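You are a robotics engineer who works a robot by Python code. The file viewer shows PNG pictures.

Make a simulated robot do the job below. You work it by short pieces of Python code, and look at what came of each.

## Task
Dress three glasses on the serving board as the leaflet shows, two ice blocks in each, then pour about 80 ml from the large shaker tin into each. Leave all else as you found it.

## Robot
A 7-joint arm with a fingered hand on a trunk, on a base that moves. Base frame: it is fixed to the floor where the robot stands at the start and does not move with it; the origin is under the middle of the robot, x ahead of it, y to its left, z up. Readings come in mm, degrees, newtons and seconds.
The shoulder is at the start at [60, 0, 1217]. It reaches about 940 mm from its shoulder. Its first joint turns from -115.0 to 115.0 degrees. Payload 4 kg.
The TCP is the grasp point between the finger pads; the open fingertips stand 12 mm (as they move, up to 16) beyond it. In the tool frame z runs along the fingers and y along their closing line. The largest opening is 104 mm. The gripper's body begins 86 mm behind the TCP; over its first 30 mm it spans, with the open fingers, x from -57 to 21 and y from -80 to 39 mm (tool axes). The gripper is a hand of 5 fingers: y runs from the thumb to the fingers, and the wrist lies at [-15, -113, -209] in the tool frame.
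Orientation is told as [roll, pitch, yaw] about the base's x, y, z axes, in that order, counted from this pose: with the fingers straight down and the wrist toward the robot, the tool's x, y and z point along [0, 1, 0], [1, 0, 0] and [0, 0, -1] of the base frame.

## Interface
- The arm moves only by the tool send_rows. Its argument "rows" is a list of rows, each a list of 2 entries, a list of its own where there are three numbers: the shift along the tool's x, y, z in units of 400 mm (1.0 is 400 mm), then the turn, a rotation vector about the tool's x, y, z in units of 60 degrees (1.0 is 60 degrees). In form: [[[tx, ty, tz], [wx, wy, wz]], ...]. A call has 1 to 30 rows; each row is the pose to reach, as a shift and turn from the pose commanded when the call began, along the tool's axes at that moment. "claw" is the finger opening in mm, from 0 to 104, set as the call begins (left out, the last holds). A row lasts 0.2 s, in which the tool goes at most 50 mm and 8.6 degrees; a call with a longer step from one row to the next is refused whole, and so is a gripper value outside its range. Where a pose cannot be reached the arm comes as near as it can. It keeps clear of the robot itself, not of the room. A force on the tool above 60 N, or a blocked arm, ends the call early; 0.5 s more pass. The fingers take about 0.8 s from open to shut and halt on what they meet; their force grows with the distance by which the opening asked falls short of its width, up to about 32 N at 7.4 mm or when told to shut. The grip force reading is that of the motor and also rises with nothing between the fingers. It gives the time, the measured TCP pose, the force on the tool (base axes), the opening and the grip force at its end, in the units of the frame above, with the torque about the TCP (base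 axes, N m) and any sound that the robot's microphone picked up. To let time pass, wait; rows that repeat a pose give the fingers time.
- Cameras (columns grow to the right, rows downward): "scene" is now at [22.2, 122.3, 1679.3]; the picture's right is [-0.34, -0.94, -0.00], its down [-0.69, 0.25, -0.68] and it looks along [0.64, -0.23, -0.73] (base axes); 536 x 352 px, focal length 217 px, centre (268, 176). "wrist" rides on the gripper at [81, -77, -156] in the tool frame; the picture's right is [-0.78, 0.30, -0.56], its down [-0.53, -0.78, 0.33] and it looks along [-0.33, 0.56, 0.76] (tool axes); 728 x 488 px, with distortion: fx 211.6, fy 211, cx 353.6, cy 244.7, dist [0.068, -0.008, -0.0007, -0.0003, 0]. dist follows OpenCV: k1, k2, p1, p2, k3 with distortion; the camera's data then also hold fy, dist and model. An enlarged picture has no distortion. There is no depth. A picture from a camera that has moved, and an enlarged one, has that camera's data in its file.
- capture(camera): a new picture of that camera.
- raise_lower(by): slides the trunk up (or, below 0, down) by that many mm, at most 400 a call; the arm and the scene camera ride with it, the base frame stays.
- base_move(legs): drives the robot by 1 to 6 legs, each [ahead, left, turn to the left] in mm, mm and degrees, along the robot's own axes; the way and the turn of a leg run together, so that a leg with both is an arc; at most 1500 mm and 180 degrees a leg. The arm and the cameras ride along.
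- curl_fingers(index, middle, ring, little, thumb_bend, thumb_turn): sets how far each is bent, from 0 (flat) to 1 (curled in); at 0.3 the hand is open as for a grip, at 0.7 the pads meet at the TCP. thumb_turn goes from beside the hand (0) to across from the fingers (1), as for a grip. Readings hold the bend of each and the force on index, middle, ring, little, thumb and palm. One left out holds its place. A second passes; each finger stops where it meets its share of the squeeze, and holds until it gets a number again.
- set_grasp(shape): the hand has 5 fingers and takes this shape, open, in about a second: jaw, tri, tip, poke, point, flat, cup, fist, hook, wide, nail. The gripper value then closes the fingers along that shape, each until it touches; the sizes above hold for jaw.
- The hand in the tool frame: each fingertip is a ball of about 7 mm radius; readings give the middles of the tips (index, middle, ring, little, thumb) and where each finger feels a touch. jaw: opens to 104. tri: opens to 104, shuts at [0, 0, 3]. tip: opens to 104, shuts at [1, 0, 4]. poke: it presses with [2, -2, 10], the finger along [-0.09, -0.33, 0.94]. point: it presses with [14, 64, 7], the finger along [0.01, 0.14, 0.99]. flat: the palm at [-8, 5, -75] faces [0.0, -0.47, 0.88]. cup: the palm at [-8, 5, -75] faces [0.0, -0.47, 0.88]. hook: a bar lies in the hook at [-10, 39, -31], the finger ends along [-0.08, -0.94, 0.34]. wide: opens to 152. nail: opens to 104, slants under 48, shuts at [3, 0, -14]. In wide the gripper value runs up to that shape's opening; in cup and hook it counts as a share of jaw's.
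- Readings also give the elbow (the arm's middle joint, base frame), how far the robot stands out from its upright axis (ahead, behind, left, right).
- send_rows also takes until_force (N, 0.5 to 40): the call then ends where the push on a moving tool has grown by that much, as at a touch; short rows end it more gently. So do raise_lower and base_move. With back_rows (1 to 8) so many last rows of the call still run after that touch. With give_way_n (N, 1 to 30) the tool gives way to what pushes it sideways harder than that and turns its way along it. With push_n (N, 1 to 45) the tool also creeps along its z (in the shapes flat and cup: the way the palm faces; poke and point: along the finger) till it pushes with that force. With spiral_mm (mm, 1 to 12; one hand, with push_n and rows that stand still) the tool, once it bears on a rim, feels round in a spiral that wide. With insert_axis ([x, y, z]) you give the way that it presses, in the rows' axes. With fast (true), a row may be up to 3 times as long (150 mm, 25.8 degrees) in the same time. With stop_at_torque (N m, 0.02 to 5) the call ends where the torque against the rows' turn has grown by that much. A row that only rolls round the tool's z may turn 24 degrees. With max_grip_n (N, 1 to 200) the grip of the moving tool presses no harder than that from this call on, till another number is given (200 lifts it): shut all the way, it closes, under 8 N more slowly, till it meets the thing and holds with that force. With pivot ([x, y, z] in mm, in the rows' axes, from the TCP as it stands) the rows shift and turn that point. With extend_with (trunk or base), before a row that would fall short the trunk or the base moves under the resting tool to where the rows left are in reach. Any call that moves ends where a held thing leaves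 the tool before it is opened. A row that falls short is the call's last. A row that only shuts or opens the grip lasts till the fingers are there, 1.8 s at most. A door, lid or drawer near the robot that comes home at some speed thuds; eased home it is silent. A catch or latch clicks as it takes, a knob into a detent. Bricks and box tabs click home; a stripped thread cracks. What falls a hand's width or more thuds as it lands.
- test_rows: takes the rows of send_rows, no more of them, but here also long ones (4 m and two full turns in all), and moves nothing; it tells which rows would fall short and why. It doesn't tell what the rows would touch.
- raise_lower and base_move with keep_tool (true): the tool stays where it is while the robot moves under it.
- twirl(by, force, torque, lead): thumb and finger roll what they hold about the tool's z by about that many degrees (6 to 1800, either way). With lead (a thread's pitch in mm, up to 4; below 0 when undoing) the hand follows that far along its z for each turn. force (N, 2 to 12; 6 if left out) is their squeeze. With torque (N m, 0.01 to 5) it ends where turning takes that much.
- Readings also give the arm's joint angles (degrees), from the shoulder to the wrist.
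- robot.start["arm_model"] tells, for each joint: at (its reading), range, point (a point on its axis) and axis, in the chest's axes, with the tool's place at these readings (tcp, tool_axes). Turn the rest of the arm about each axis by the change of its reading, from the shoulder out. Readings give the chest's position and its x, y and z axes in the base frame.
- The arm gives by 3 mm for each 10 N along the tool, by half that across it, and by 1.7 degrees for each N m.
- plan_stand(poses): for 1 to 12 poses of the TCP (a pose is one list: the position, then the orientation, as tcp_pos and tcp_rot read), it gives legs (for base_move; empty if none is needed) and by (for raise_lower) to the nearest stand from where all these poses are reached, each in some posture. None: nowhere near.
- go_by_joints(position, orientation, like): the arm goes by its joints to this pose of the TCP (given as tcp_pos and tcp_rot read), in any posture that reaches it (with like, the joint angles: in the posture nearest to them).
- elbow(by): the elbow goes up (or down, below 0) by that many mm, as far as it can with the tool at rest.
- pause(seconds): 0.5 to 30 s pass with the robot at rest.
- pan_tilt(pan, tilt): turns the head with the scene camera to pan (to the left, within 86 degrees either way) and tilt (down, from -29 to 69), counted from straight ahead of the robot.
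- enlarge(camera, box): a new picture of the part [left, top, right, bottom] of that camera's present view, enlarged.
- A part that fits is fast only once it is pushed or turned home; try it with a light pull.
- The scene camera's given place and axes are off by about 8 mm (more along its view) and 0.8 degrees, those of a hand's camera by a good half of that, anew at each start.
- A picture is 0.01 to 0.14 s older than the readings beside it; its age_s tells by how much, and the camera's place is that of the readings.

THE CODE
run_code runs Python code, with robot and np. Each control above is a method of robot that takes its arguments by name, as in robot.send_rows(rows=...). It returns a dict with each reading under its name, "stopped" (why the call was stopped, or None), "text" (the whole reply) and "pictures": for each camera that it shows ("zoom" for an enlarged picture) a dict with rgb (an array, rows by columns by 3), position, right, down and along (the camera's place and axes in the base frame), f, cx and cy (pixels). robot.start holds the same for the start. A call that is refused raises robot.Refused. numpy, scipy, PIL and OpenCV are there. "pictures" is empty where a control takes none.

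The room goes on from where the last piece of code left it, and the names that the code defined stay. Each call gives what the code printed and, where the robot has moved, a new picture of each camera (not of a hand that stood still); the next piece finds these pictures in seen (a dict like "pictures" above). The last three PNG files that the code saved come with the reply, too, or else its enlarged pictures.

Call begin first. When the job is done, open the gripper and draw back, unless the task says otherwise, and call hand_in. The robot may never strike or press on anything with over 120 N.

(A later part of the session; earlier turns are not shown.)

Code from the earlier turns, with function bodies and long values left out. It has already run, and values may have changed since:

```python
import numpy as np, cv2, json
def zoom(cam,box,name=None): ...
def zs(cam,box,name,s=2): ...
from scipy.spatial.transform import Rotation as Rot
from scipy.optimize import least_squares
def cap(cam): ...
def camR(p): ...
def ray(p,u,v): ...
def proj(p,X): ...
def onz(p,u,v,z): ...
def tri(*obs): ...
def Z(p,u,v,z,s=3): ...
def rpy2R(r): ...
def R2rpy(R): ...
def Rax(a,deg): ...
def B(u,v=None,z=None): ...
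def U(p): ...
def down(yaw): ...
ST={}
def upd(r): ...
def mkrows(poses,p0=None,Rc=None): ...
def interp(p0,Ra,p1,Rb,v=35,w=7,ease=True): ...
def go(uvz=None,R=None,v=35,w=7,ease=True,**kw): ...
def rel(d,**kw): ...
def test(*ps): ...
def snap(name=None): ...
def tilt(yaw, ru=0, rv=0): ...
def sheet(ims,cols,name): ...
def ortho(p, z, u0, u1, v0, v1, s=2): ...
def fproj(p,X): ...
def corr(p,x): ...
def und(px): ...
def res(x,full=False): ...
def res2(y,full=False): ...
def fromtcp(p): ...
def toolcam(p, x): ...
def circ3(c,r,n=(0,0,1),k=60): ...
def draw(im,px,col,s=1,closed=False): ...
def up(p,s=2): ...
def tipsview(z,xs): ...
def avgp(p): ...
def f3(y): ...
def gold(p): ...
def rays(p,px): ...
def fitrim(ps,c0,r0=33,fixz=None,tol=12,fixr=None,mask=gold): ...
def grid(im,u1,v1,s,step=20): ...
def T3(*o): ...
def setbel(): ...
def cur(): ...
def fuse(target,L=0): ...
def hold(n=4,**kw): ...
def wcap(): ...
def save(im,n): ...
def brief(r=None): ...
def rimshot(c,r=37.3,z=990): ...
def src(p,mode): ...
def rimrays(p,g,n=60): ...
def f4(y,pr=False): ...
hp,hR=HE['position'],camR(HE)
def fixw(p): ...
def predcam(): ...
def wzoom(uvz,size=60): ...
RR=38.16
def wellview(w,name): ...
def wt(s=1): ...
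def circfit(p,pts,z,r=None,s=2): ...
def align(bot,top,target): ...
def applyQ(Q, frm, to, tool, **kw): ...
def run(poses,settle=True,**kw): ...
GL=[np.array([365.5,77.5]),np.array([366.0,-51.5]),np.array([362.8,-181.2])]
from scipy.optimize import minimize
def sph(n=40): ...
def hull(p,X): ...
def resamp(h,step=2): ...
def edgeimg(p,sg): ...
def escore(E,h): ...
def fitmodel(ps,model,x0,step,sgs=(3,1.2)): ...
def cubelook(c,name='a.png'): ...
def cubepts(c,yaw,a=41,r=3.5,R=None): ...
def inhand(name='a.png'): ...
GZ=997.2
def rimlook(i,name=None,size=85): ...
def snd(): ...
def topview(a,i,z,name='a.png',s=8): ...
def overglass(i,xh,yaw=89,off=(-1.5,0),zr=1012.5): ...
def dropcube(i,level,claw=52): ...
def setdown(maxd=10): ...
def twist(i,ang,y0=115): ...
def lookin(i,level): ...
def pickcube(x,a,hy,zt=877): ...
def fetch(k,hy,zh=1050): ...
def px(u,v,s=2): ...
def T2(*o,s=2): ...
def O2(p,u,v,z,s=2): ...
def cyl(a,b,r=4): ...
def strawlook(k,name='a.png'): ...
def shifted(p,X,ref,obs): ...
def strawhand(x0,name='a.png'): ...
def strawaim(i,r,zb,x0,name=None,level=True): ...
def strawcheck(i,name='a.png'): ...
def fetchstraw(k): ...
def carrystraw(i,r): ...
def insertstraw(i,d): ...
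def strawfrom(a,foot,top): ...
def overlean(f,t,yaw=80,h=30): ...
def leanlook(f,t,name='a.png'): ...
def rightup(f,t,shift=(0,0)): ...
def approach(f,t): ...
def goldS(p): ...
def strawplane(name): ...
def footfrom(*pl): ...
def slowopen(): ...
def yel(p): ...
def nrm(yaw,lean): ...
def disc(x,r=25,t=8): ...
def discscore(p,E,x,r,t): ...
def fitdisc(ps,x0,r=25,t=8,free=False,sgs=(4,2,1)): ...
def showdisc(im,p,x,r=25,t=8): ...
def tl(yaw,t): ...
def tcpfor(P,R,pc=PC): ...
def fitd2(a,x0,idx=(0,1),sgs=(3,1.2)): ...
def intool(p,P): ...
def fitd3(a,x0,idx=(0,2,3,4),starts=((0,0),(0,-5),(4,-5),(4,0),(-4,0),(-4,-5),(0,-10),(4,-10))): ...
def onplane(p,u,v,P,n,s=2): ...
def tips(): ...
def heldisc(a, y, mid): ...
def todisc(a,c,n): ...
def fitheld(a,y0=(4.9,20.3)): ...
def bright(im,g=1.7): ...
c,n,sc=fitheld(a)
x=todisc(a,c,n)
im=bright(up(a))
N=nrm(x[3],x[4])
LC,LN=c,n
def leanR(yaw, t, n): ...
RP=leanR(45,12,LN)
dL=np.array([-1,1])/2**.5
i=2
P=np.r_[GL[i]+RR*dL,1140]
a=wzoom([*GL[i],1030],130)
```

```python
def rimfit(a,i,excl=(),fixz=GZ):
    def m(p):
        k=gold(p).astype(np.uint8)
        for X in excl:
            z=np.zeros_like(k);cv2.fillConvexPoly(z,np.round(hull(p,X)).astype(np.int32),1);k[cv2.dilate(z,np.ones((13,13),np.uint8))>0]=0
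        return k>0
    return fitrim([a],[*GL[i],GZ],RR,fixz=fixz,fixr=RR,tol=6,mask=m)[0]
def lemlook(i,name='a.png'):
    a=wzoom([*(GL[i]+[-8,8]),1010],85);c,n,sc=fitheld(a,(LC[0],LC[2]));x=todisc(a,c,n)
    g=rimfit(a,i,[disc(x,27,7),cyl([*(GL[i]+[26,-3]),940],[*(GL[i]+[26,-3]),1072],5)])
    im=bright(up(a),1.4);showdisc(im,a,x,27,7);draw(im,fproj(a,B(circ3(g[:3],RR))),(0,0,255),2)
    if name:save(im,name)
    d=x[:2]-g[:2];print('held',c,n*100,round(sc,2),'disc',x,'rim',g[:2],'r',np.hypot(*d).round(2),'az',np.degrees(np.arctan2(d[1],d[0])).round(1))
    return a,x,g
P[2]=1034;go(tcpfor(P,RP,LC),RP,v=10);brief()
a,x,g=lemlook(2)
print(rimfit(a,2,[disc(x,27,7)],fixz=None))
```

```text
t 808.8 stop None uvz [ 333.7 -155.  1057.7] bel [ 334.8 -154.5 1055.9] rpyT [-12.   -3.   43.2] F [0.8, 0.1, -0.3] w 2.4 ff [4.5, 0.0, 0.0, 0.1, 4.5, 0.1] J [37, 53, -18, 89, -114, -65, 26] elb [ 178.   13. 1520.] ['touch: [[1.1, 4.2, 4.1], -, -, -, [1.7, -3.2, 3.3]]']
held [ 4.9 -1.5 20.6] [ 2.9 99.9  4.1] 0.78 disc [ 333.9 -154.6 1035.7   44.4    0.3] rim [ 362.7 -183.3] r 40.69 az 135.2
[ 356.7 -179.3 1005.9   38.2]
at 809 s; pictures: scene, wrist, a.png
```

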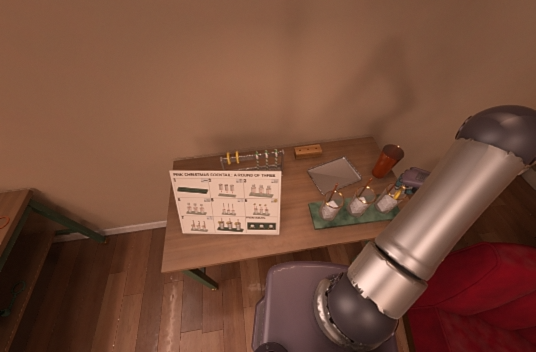

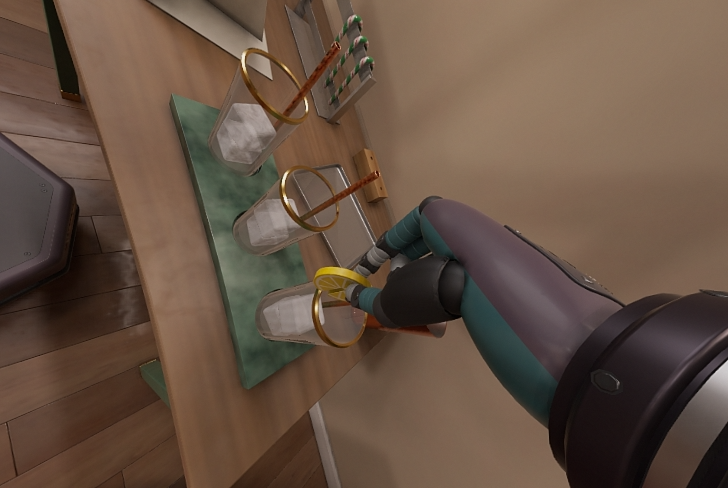

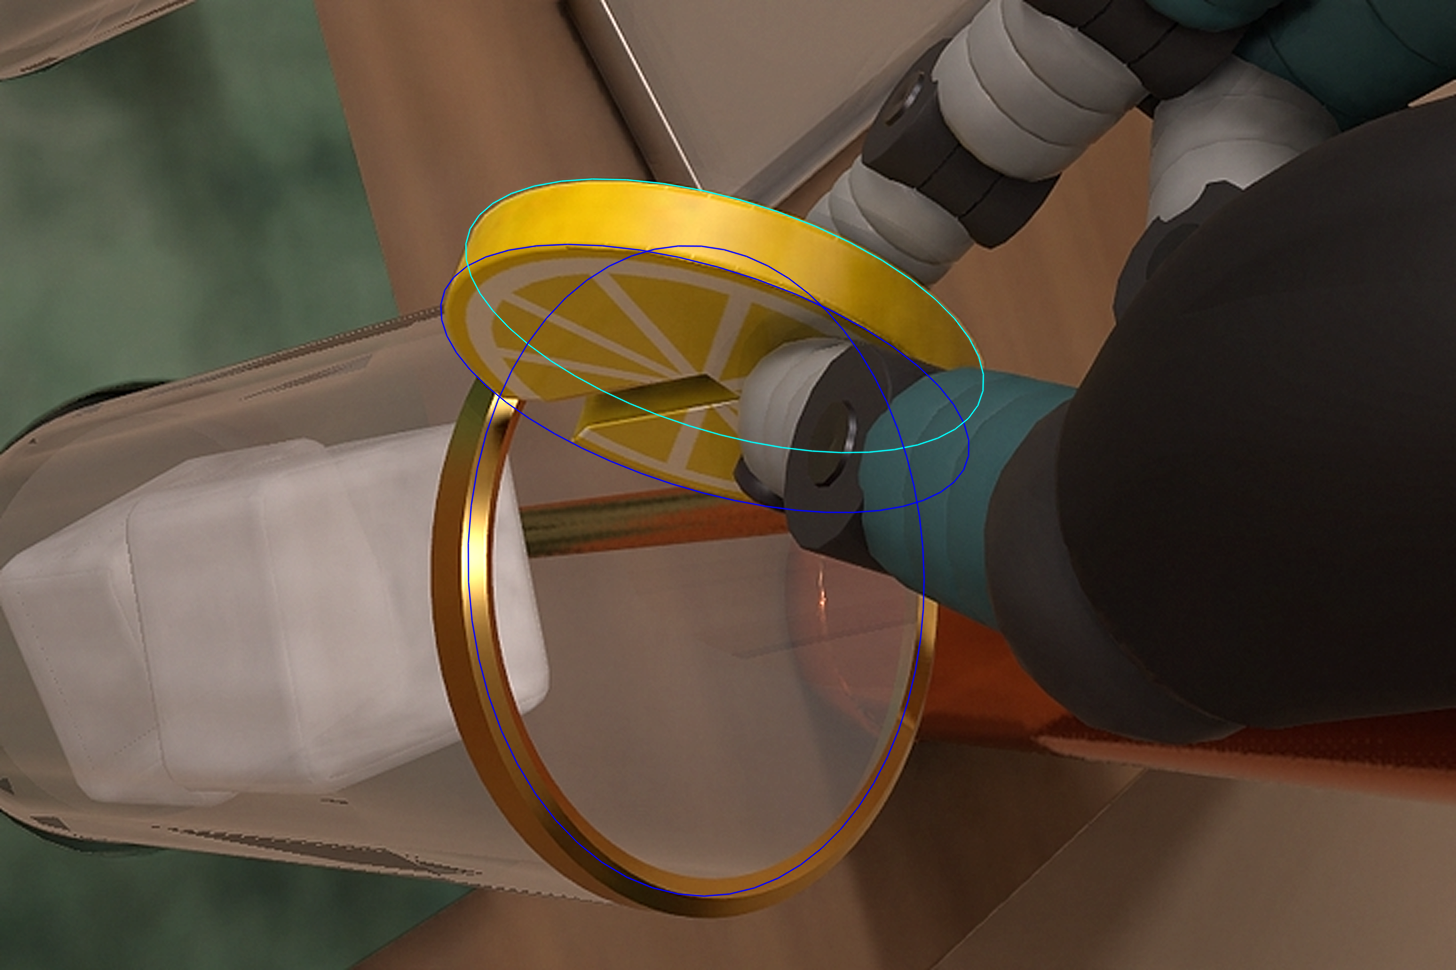

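```python
def rimsil(p,c,R,ea,eb,k=120):
    # silhouettes of a ring with elliptic section; returns two closed curves (px)
    ph=np.linspace(0,2*np.pi,k,endpoint=False);e=np.c_[np.cos(ph),np.sin(ph),0*ph];C=np.array(c)+R*e
    w=U(p['position'])-C;wr=(w*e).sum(1);wz=w[:,2];n=np.c_[wz,-wr];n/=np.linalg.norm(n,axis=1)[:,None]
    h=np.sqrt((ea*n[:,0])**2+(eb*n[:,1])**2);off=e*(ea**2*n[:,0]/h)[:,None];off[:,2]=eb**2*n[:,1]/h
    return fproj(p,B(C+off)),fproj(p,B(C-off))
def snap(p,E,cv,w,ok):
    T=np.roll(cv,-1,0)-np.roll(cv,1,0);T/=np.linalg.norm(T,axis=1)[:,None];N=np.c_[T[:,1],-T[:,0]]
    ts=np.arange(-w,w+.01,.25);M=(cv[:,None]+N[:,None]*ts[None,:,None]).astype(np.float32)
    g=np.linalg.norm(cv2.remap(E[0],M[...,0],M[...,1],1)*N[:,None,:1]+cv2.remap(E[1],M[...,0],M[...,1],1)*N[:,None,1:],axis=2)
    g=np.tanh(g/6)*np.exp(-.5*(ts/w)**2);j=g.argmax(1);good=(j>0)&(j<len(ts)-1)&(g.max(1)>.3)&ok(cv)
    return cv+N*ts[j][:,None],N,good
def okmask(p,excl=()):
    m=np.ones(p['rgb'].shape[:2],np.uint8)
    for X in excl: cv2.fillConvexPoly(m,np.round(hull(p,X)).astype(np.int32),0)
    m[:3]=0;m[-3:]=0;m[:,:3]=0;m[:,-3:]=0
    m=cv2.erode(m,np.ones((9,9),np.uint8))
    def ok(cv):
        q=np.round(cv).astype(int);q[:,0]=q[:,0].clip(0,m.shape[1]-1);q[:,1]=q[:,1].clip(0,m.shape[0]-1);return m[q[:,1],q[:,0]]>0
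    return ok
def handocc(p):
    t,R=p['tool'];i,th=tips();T=lambda X:t+np.array(X,float)@R.T
    def caps(a,b,r1,r2): return T(np.r_[circ3(a,r1,hp-a,16),circ3(b,r2,hp-b,16)])
    return [caps(th,np.array([0,-32,-35.]),9,12),caps(np.array([0,-30,-35.]),np.array([-5,-35,-90.]),19,25),caps(i,np.array([8,40,-50.]),9,12)]
def silfit(p,x0,idx,excl=(),ws=(5,3,2,2)):
    x=np.array(x0,float);idx=list(idx);E=edgeimg(p,1.0);ok=okmask(p,excl)
    for w in ws:
        S=[snap(p,E,cv,w,ok) for cv in rimsil(p,x[:3],*x[3:])]
        def res(y):
            z=x.copy();z[idx]=y
            return np.concatenate([((cv-Q)*N).sum(1)[g] for cv,(Q,N,g) in zip(rimsil(p,z[:3],*z[3:]),S)])
        o=least_squares(res,x[idx],loss='cauchy',f_scale=.7);x[idx]=o.x
    return x,np.median(abs(o.fun)),len(o.fun)
ex=[disc(x,27,7)]+handocc(a)
y,e,k=silfit(a,[361.5,-182.5,GZ,RR,2.4,3.5],[0,1,3,4,5],ex);print(np.round(y,2).tolist(),e,k)
im=bright(up(a),1.4)
for cv in rimsil(a,y[:3],*y[3:]): draw(im,cv,(0,0,255),2,True)
for X in ex: draw(im,hull(a,X),(0,255,0),2,True)
save(im,'a.png')
for j in (0,1):
    b=wzoom([*GL[j],GZ],75);g=rimfit(b,j);y2,e,k=silfit(b,[*g[:2],GZ,*y[3:]],[0,1,3,4,5]);print(j,g,np.round(y2,2).tolist(),e,k)
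    im=bright(up(b),1.4)
    for cv in rimsil(b,y2[:3],*y2[3:]): draw(im,cv,(0,0,255),2,True)
    save(im,'bc'[j]+'.png')
```

```text
[361.69, -182.85, 997.2, 38.21, 2.31, 4.18] 0.16900095071072857 91
0 [365.7  81.1 997.2  38.2] [365.12, 80.84, 997.2, 38.89, 3.31, 3.44] 0.25997261337941374 145
1 [366.6 -52.9 997.2  38.2] [366.66, -52.77, 997.2, 37.75, 2.09, 2.5] 0.20269611988881647 198
at 809 s; pictures: a.png, b.png, c.png
```

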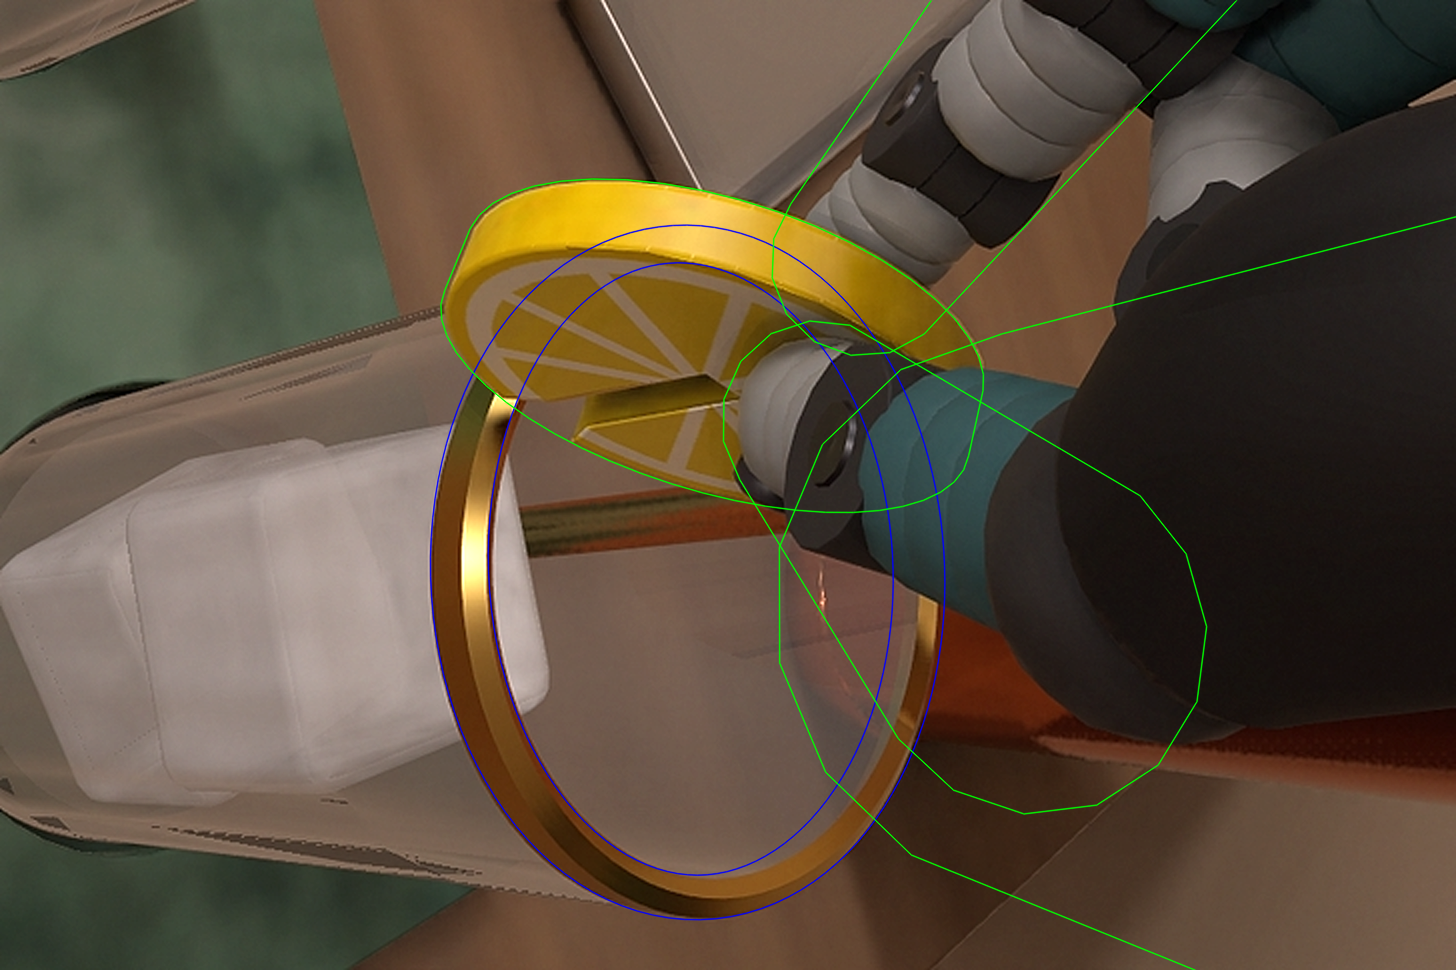

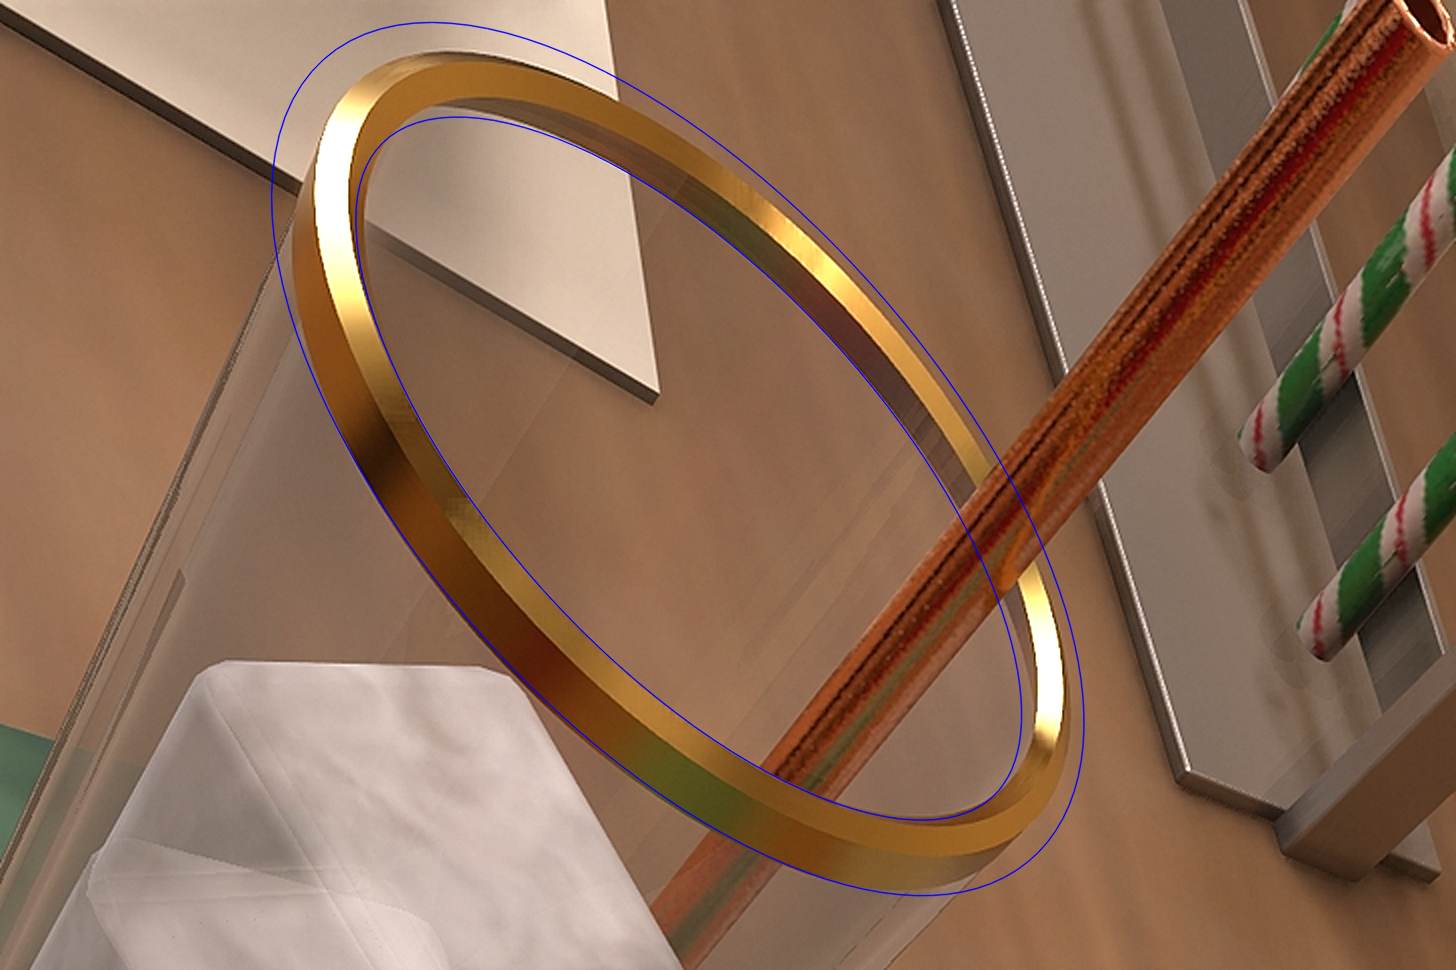

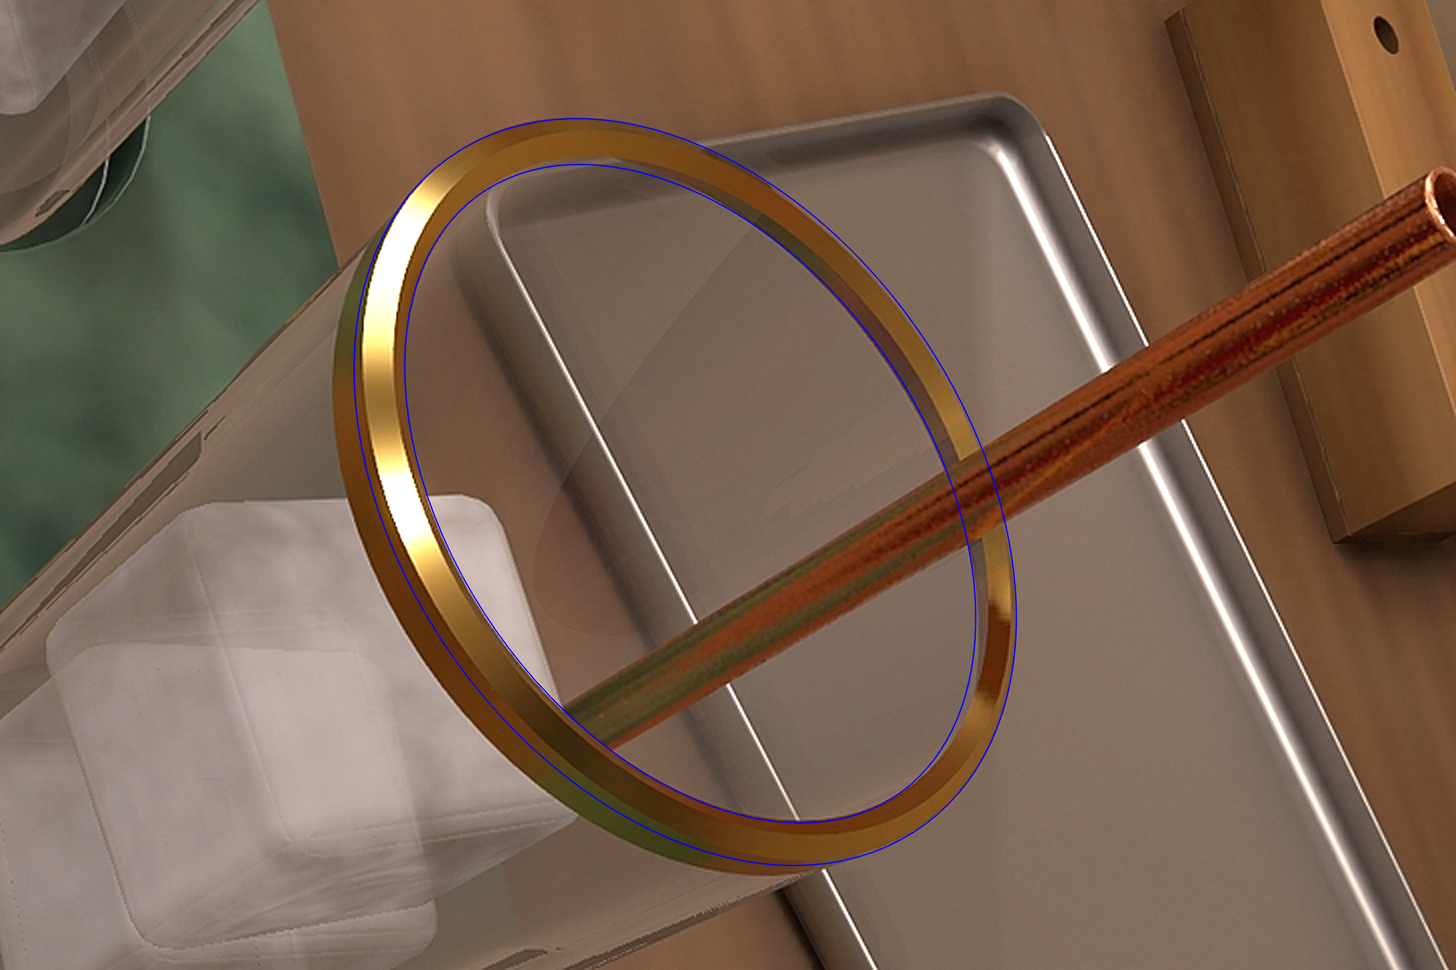

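```python
rel([1.2,-1.2,-4],v=3);r=rel([0,0,-7],v=2,until_force=1.5);brief()
a=wzoom([*(GL[2]+[-22,22]),1005],50);save(bright(up(a),1.4),'a.png');print(U(a['tool'][0]))
```

```text
t 811.3 stop None uvz [ 336.9 -153.6 1045.1] bel [ 336.3 -155.2 1045.2] rpyT [-12.   -2.9  43.1] F [-0.7, 0.7, 0.9] w 2.4 ff [4.6, 0.0, 0.1, 0.1, 4.5, 0.0] J [37, 54, -18, 88, -113, -64, 26] elb [ 180.    8. 1512.] ['touch: [[0.5, 2.9, 4.8], -, -, -, [0.9, -3.0, 2.8]]']
[ 337.  -155.2 1045.4]
at 811 s; pictures: scene, wrist, a.png
```

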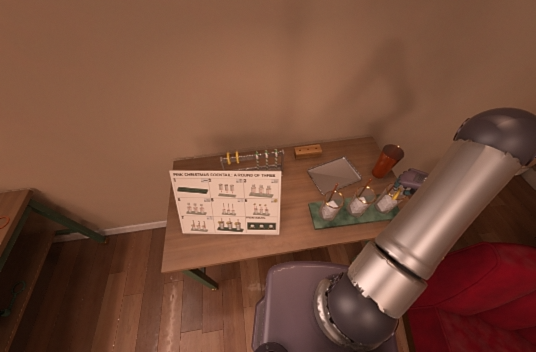

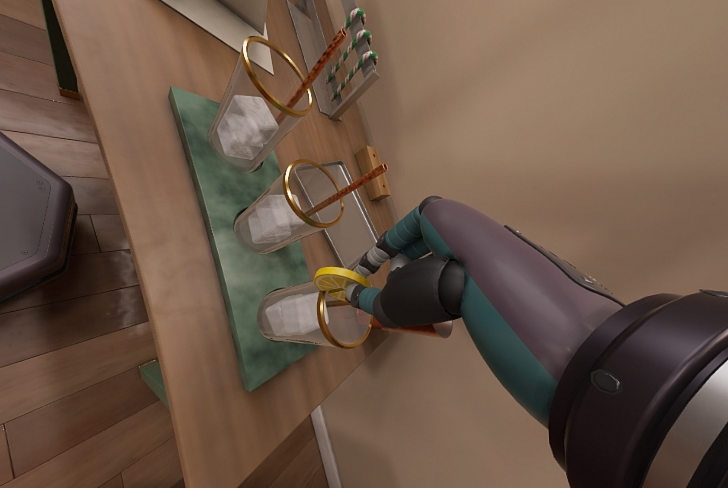

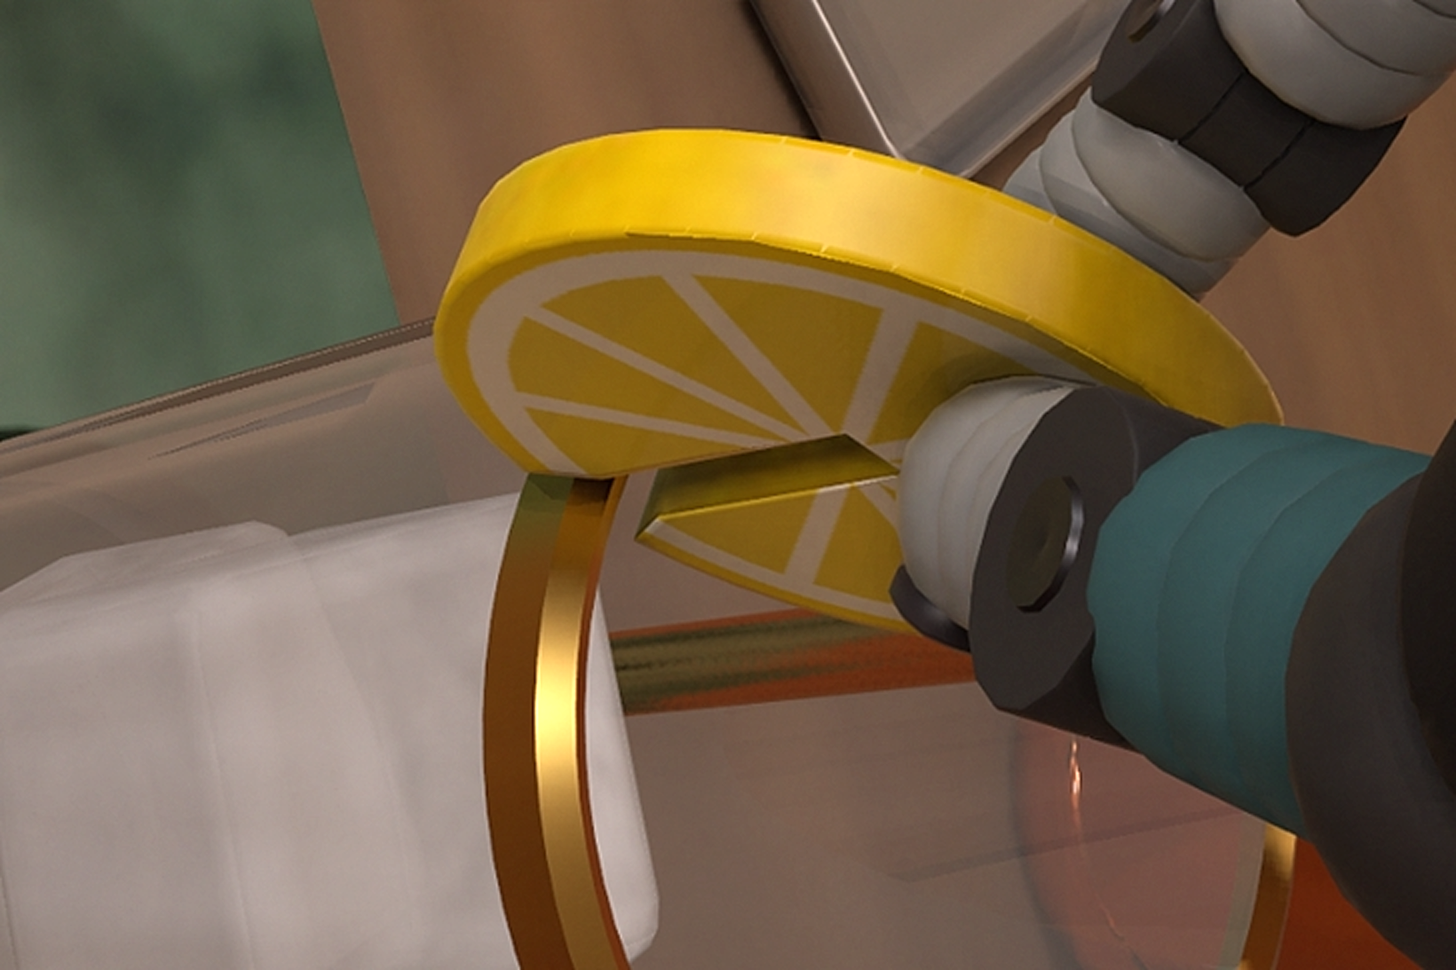

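```python
r=rel([0,0,-12],v=2,until_force=2,ease=False);brief();print(wt(.5))
a=wzoom([*(GL[2]+[-22,22]),1000],50);save(bright(up(a),1.4),'a.png');print(U(a['tool'][0]))
if not r['stopped']:
    r=rel([0.2,-.2,-13],v=2,until_force=2,ease=False);brief();print(wt(1))
    a=wzoom([*(GL[2]+[-22,22]),1000],50);save(bright(up(a),1.4),'b.png');print(U(a['tool'][0]))
z=zoom('scene',[365,160,445,213]);save(up(z),'c.png')
```

```text
t 813.1 stop None uvz [ 335.8 -156.  1031.7] bel [ 336.2 -155.3 1032.9] rpyT [-12.   -2.9  43.1] F [-0.1, 0.3, -0.1] w 2.4 ff [4.4, 0.0, 0.0, 0.0, 4.5, 0.0] J [37, 56, -18, 88, -112, -64, 25] elb [ 179.    1. 1503.] ['touch: [[0.8, 4.1, 3.9], -, -, -, [2.4, -2.9, 3.5]]']
[ 0.3  0.1 -0.5]
[ 336.1 -156.2 1032.2]
t 815.5 stop None uvz [ 337.2 -155.7 1020. ] bel [ 336.6 -155.6 1020. ] rpyT [-12.   -2.9  43.1] F [0.4, -0.3, -0.5] w 2.4 ff [4.6, 0.0, 0.0, 0.0, 4.4, 0.0] J [38, 57, -17, 87, -112, -63, 24] elb [ 185.   -6. 1497.] ['touch: [[0.5, 3.8, 4.3], -, -, -, [1.1, -2.7, 3.3]]']
[-0.4  0.3 -0.2]
[ 337.1 -155.8 1019.5]
at 817 s; pictures: scene, wrist, a.png, b.png, c.png
```

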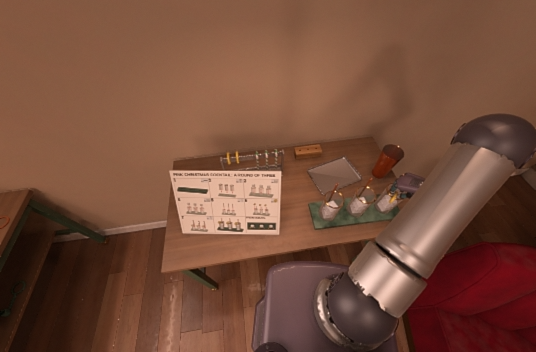

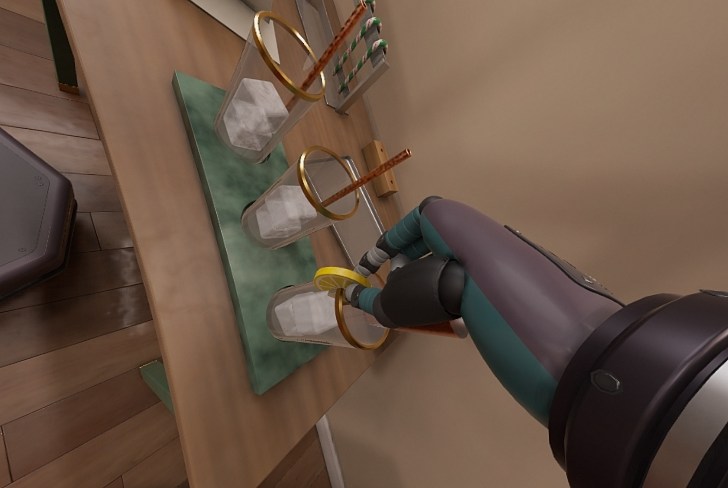

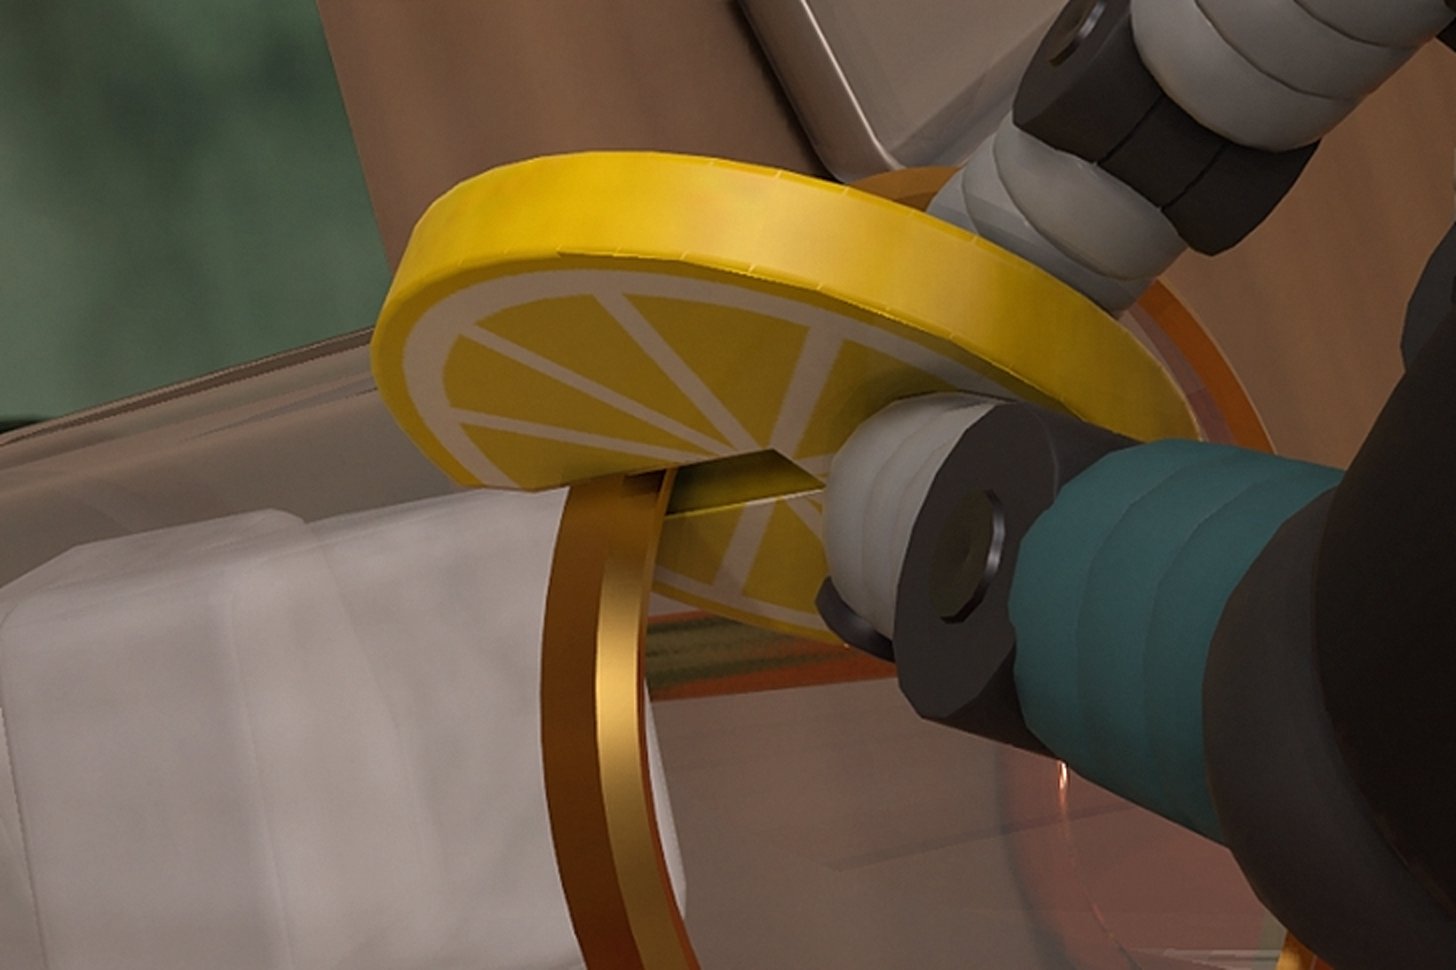

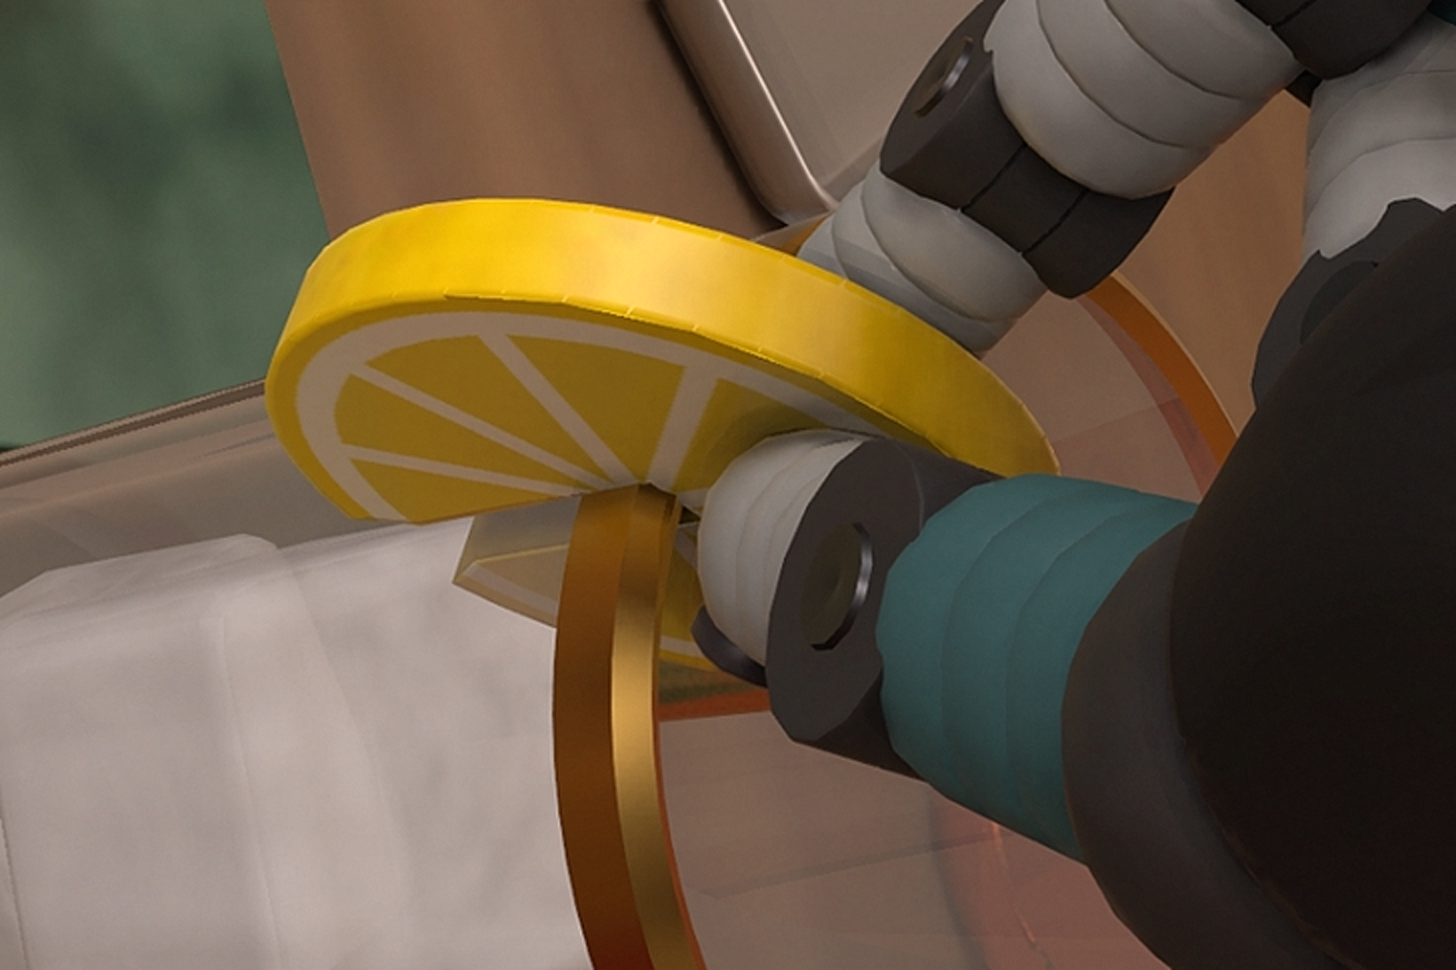

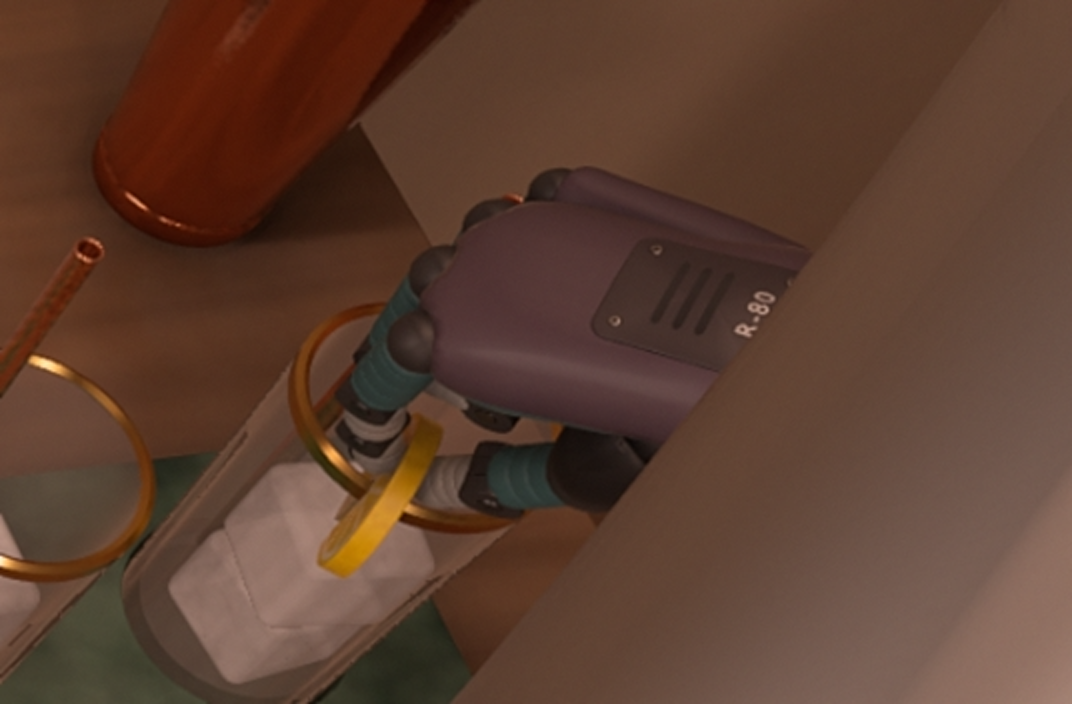

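```python
r=rel([0,0,-1.5],v=1,until_force=1.5,ease=False);brief();print(wt(1))
slowopen();brief()
a=wzoom([*(GL[2]+[-22,22]),1000],50);save(bright(up(a),1.4),'a.png')
rel([-3,3,30],v=6);rel([0,0,70],v=15);brief()
a=wzoom([*GL[2],1000],130);save(bright(up(a),1.4),'b.png')
```

```text
t 817.2 stop None uvz [ 336.7 -153.9 1019.4] bel [ 336.6 -155.3 1018.6] rpyT [-12.   -2.9  43.1] F [-0.8, 0.5, -0.2] w 2.4 ff [4.5, 0.1, 0.0, 0.1, 4.6, 0.0] J [38, 58, -17, 88, -112, -63, 23] elb [ 185.   -6. 1497.] ['touch: [[0.9, 3.0, 3.8], -, -, -, [1.1, -3.1, 3.0]]']
[-0.1 -0.  -0.1]
[2.2, 0.0, 0.0, 0.0, 2.2, 0.1] 1.4
[0.0, 0.1, 0.1, 0.0, 0.0, 0.0] 11.0 [1.3, 13.2, 4.2] [0.3, -13.5, 3.6]
t 825.1 stop None uvz [ 336.7 -153.8 1019.3] bel [ 336.6 -155.3 1018.6] rpyT [-12.   -2.9  43.1] F [-0.8, -0.1, -0.9] w 25.6 ff [0.0, 0.0, 0.1, 0.0, 0.0, 0.0] J [38, 58, -17, 88, -112, -63, 23] elb [ 186.   -3. 1495.] []
t 829.9 stop None uvz [ 333.1 -153.8 1118.2] bel [ 333.4 -152.7 1118.6] rpyT [-12.   -2.9  43.1] F [-0.3, -0.1, -0.3] w 25.6 ff [0.0, 0.1, 0.0, 0.0, 0.1, 0.1] J [36, 45, -20, 90, -117, -69, 32] elb [ 161.   39. 1554.] []
at 830 s; pictures: scene, wrist, a.png, b.png
```

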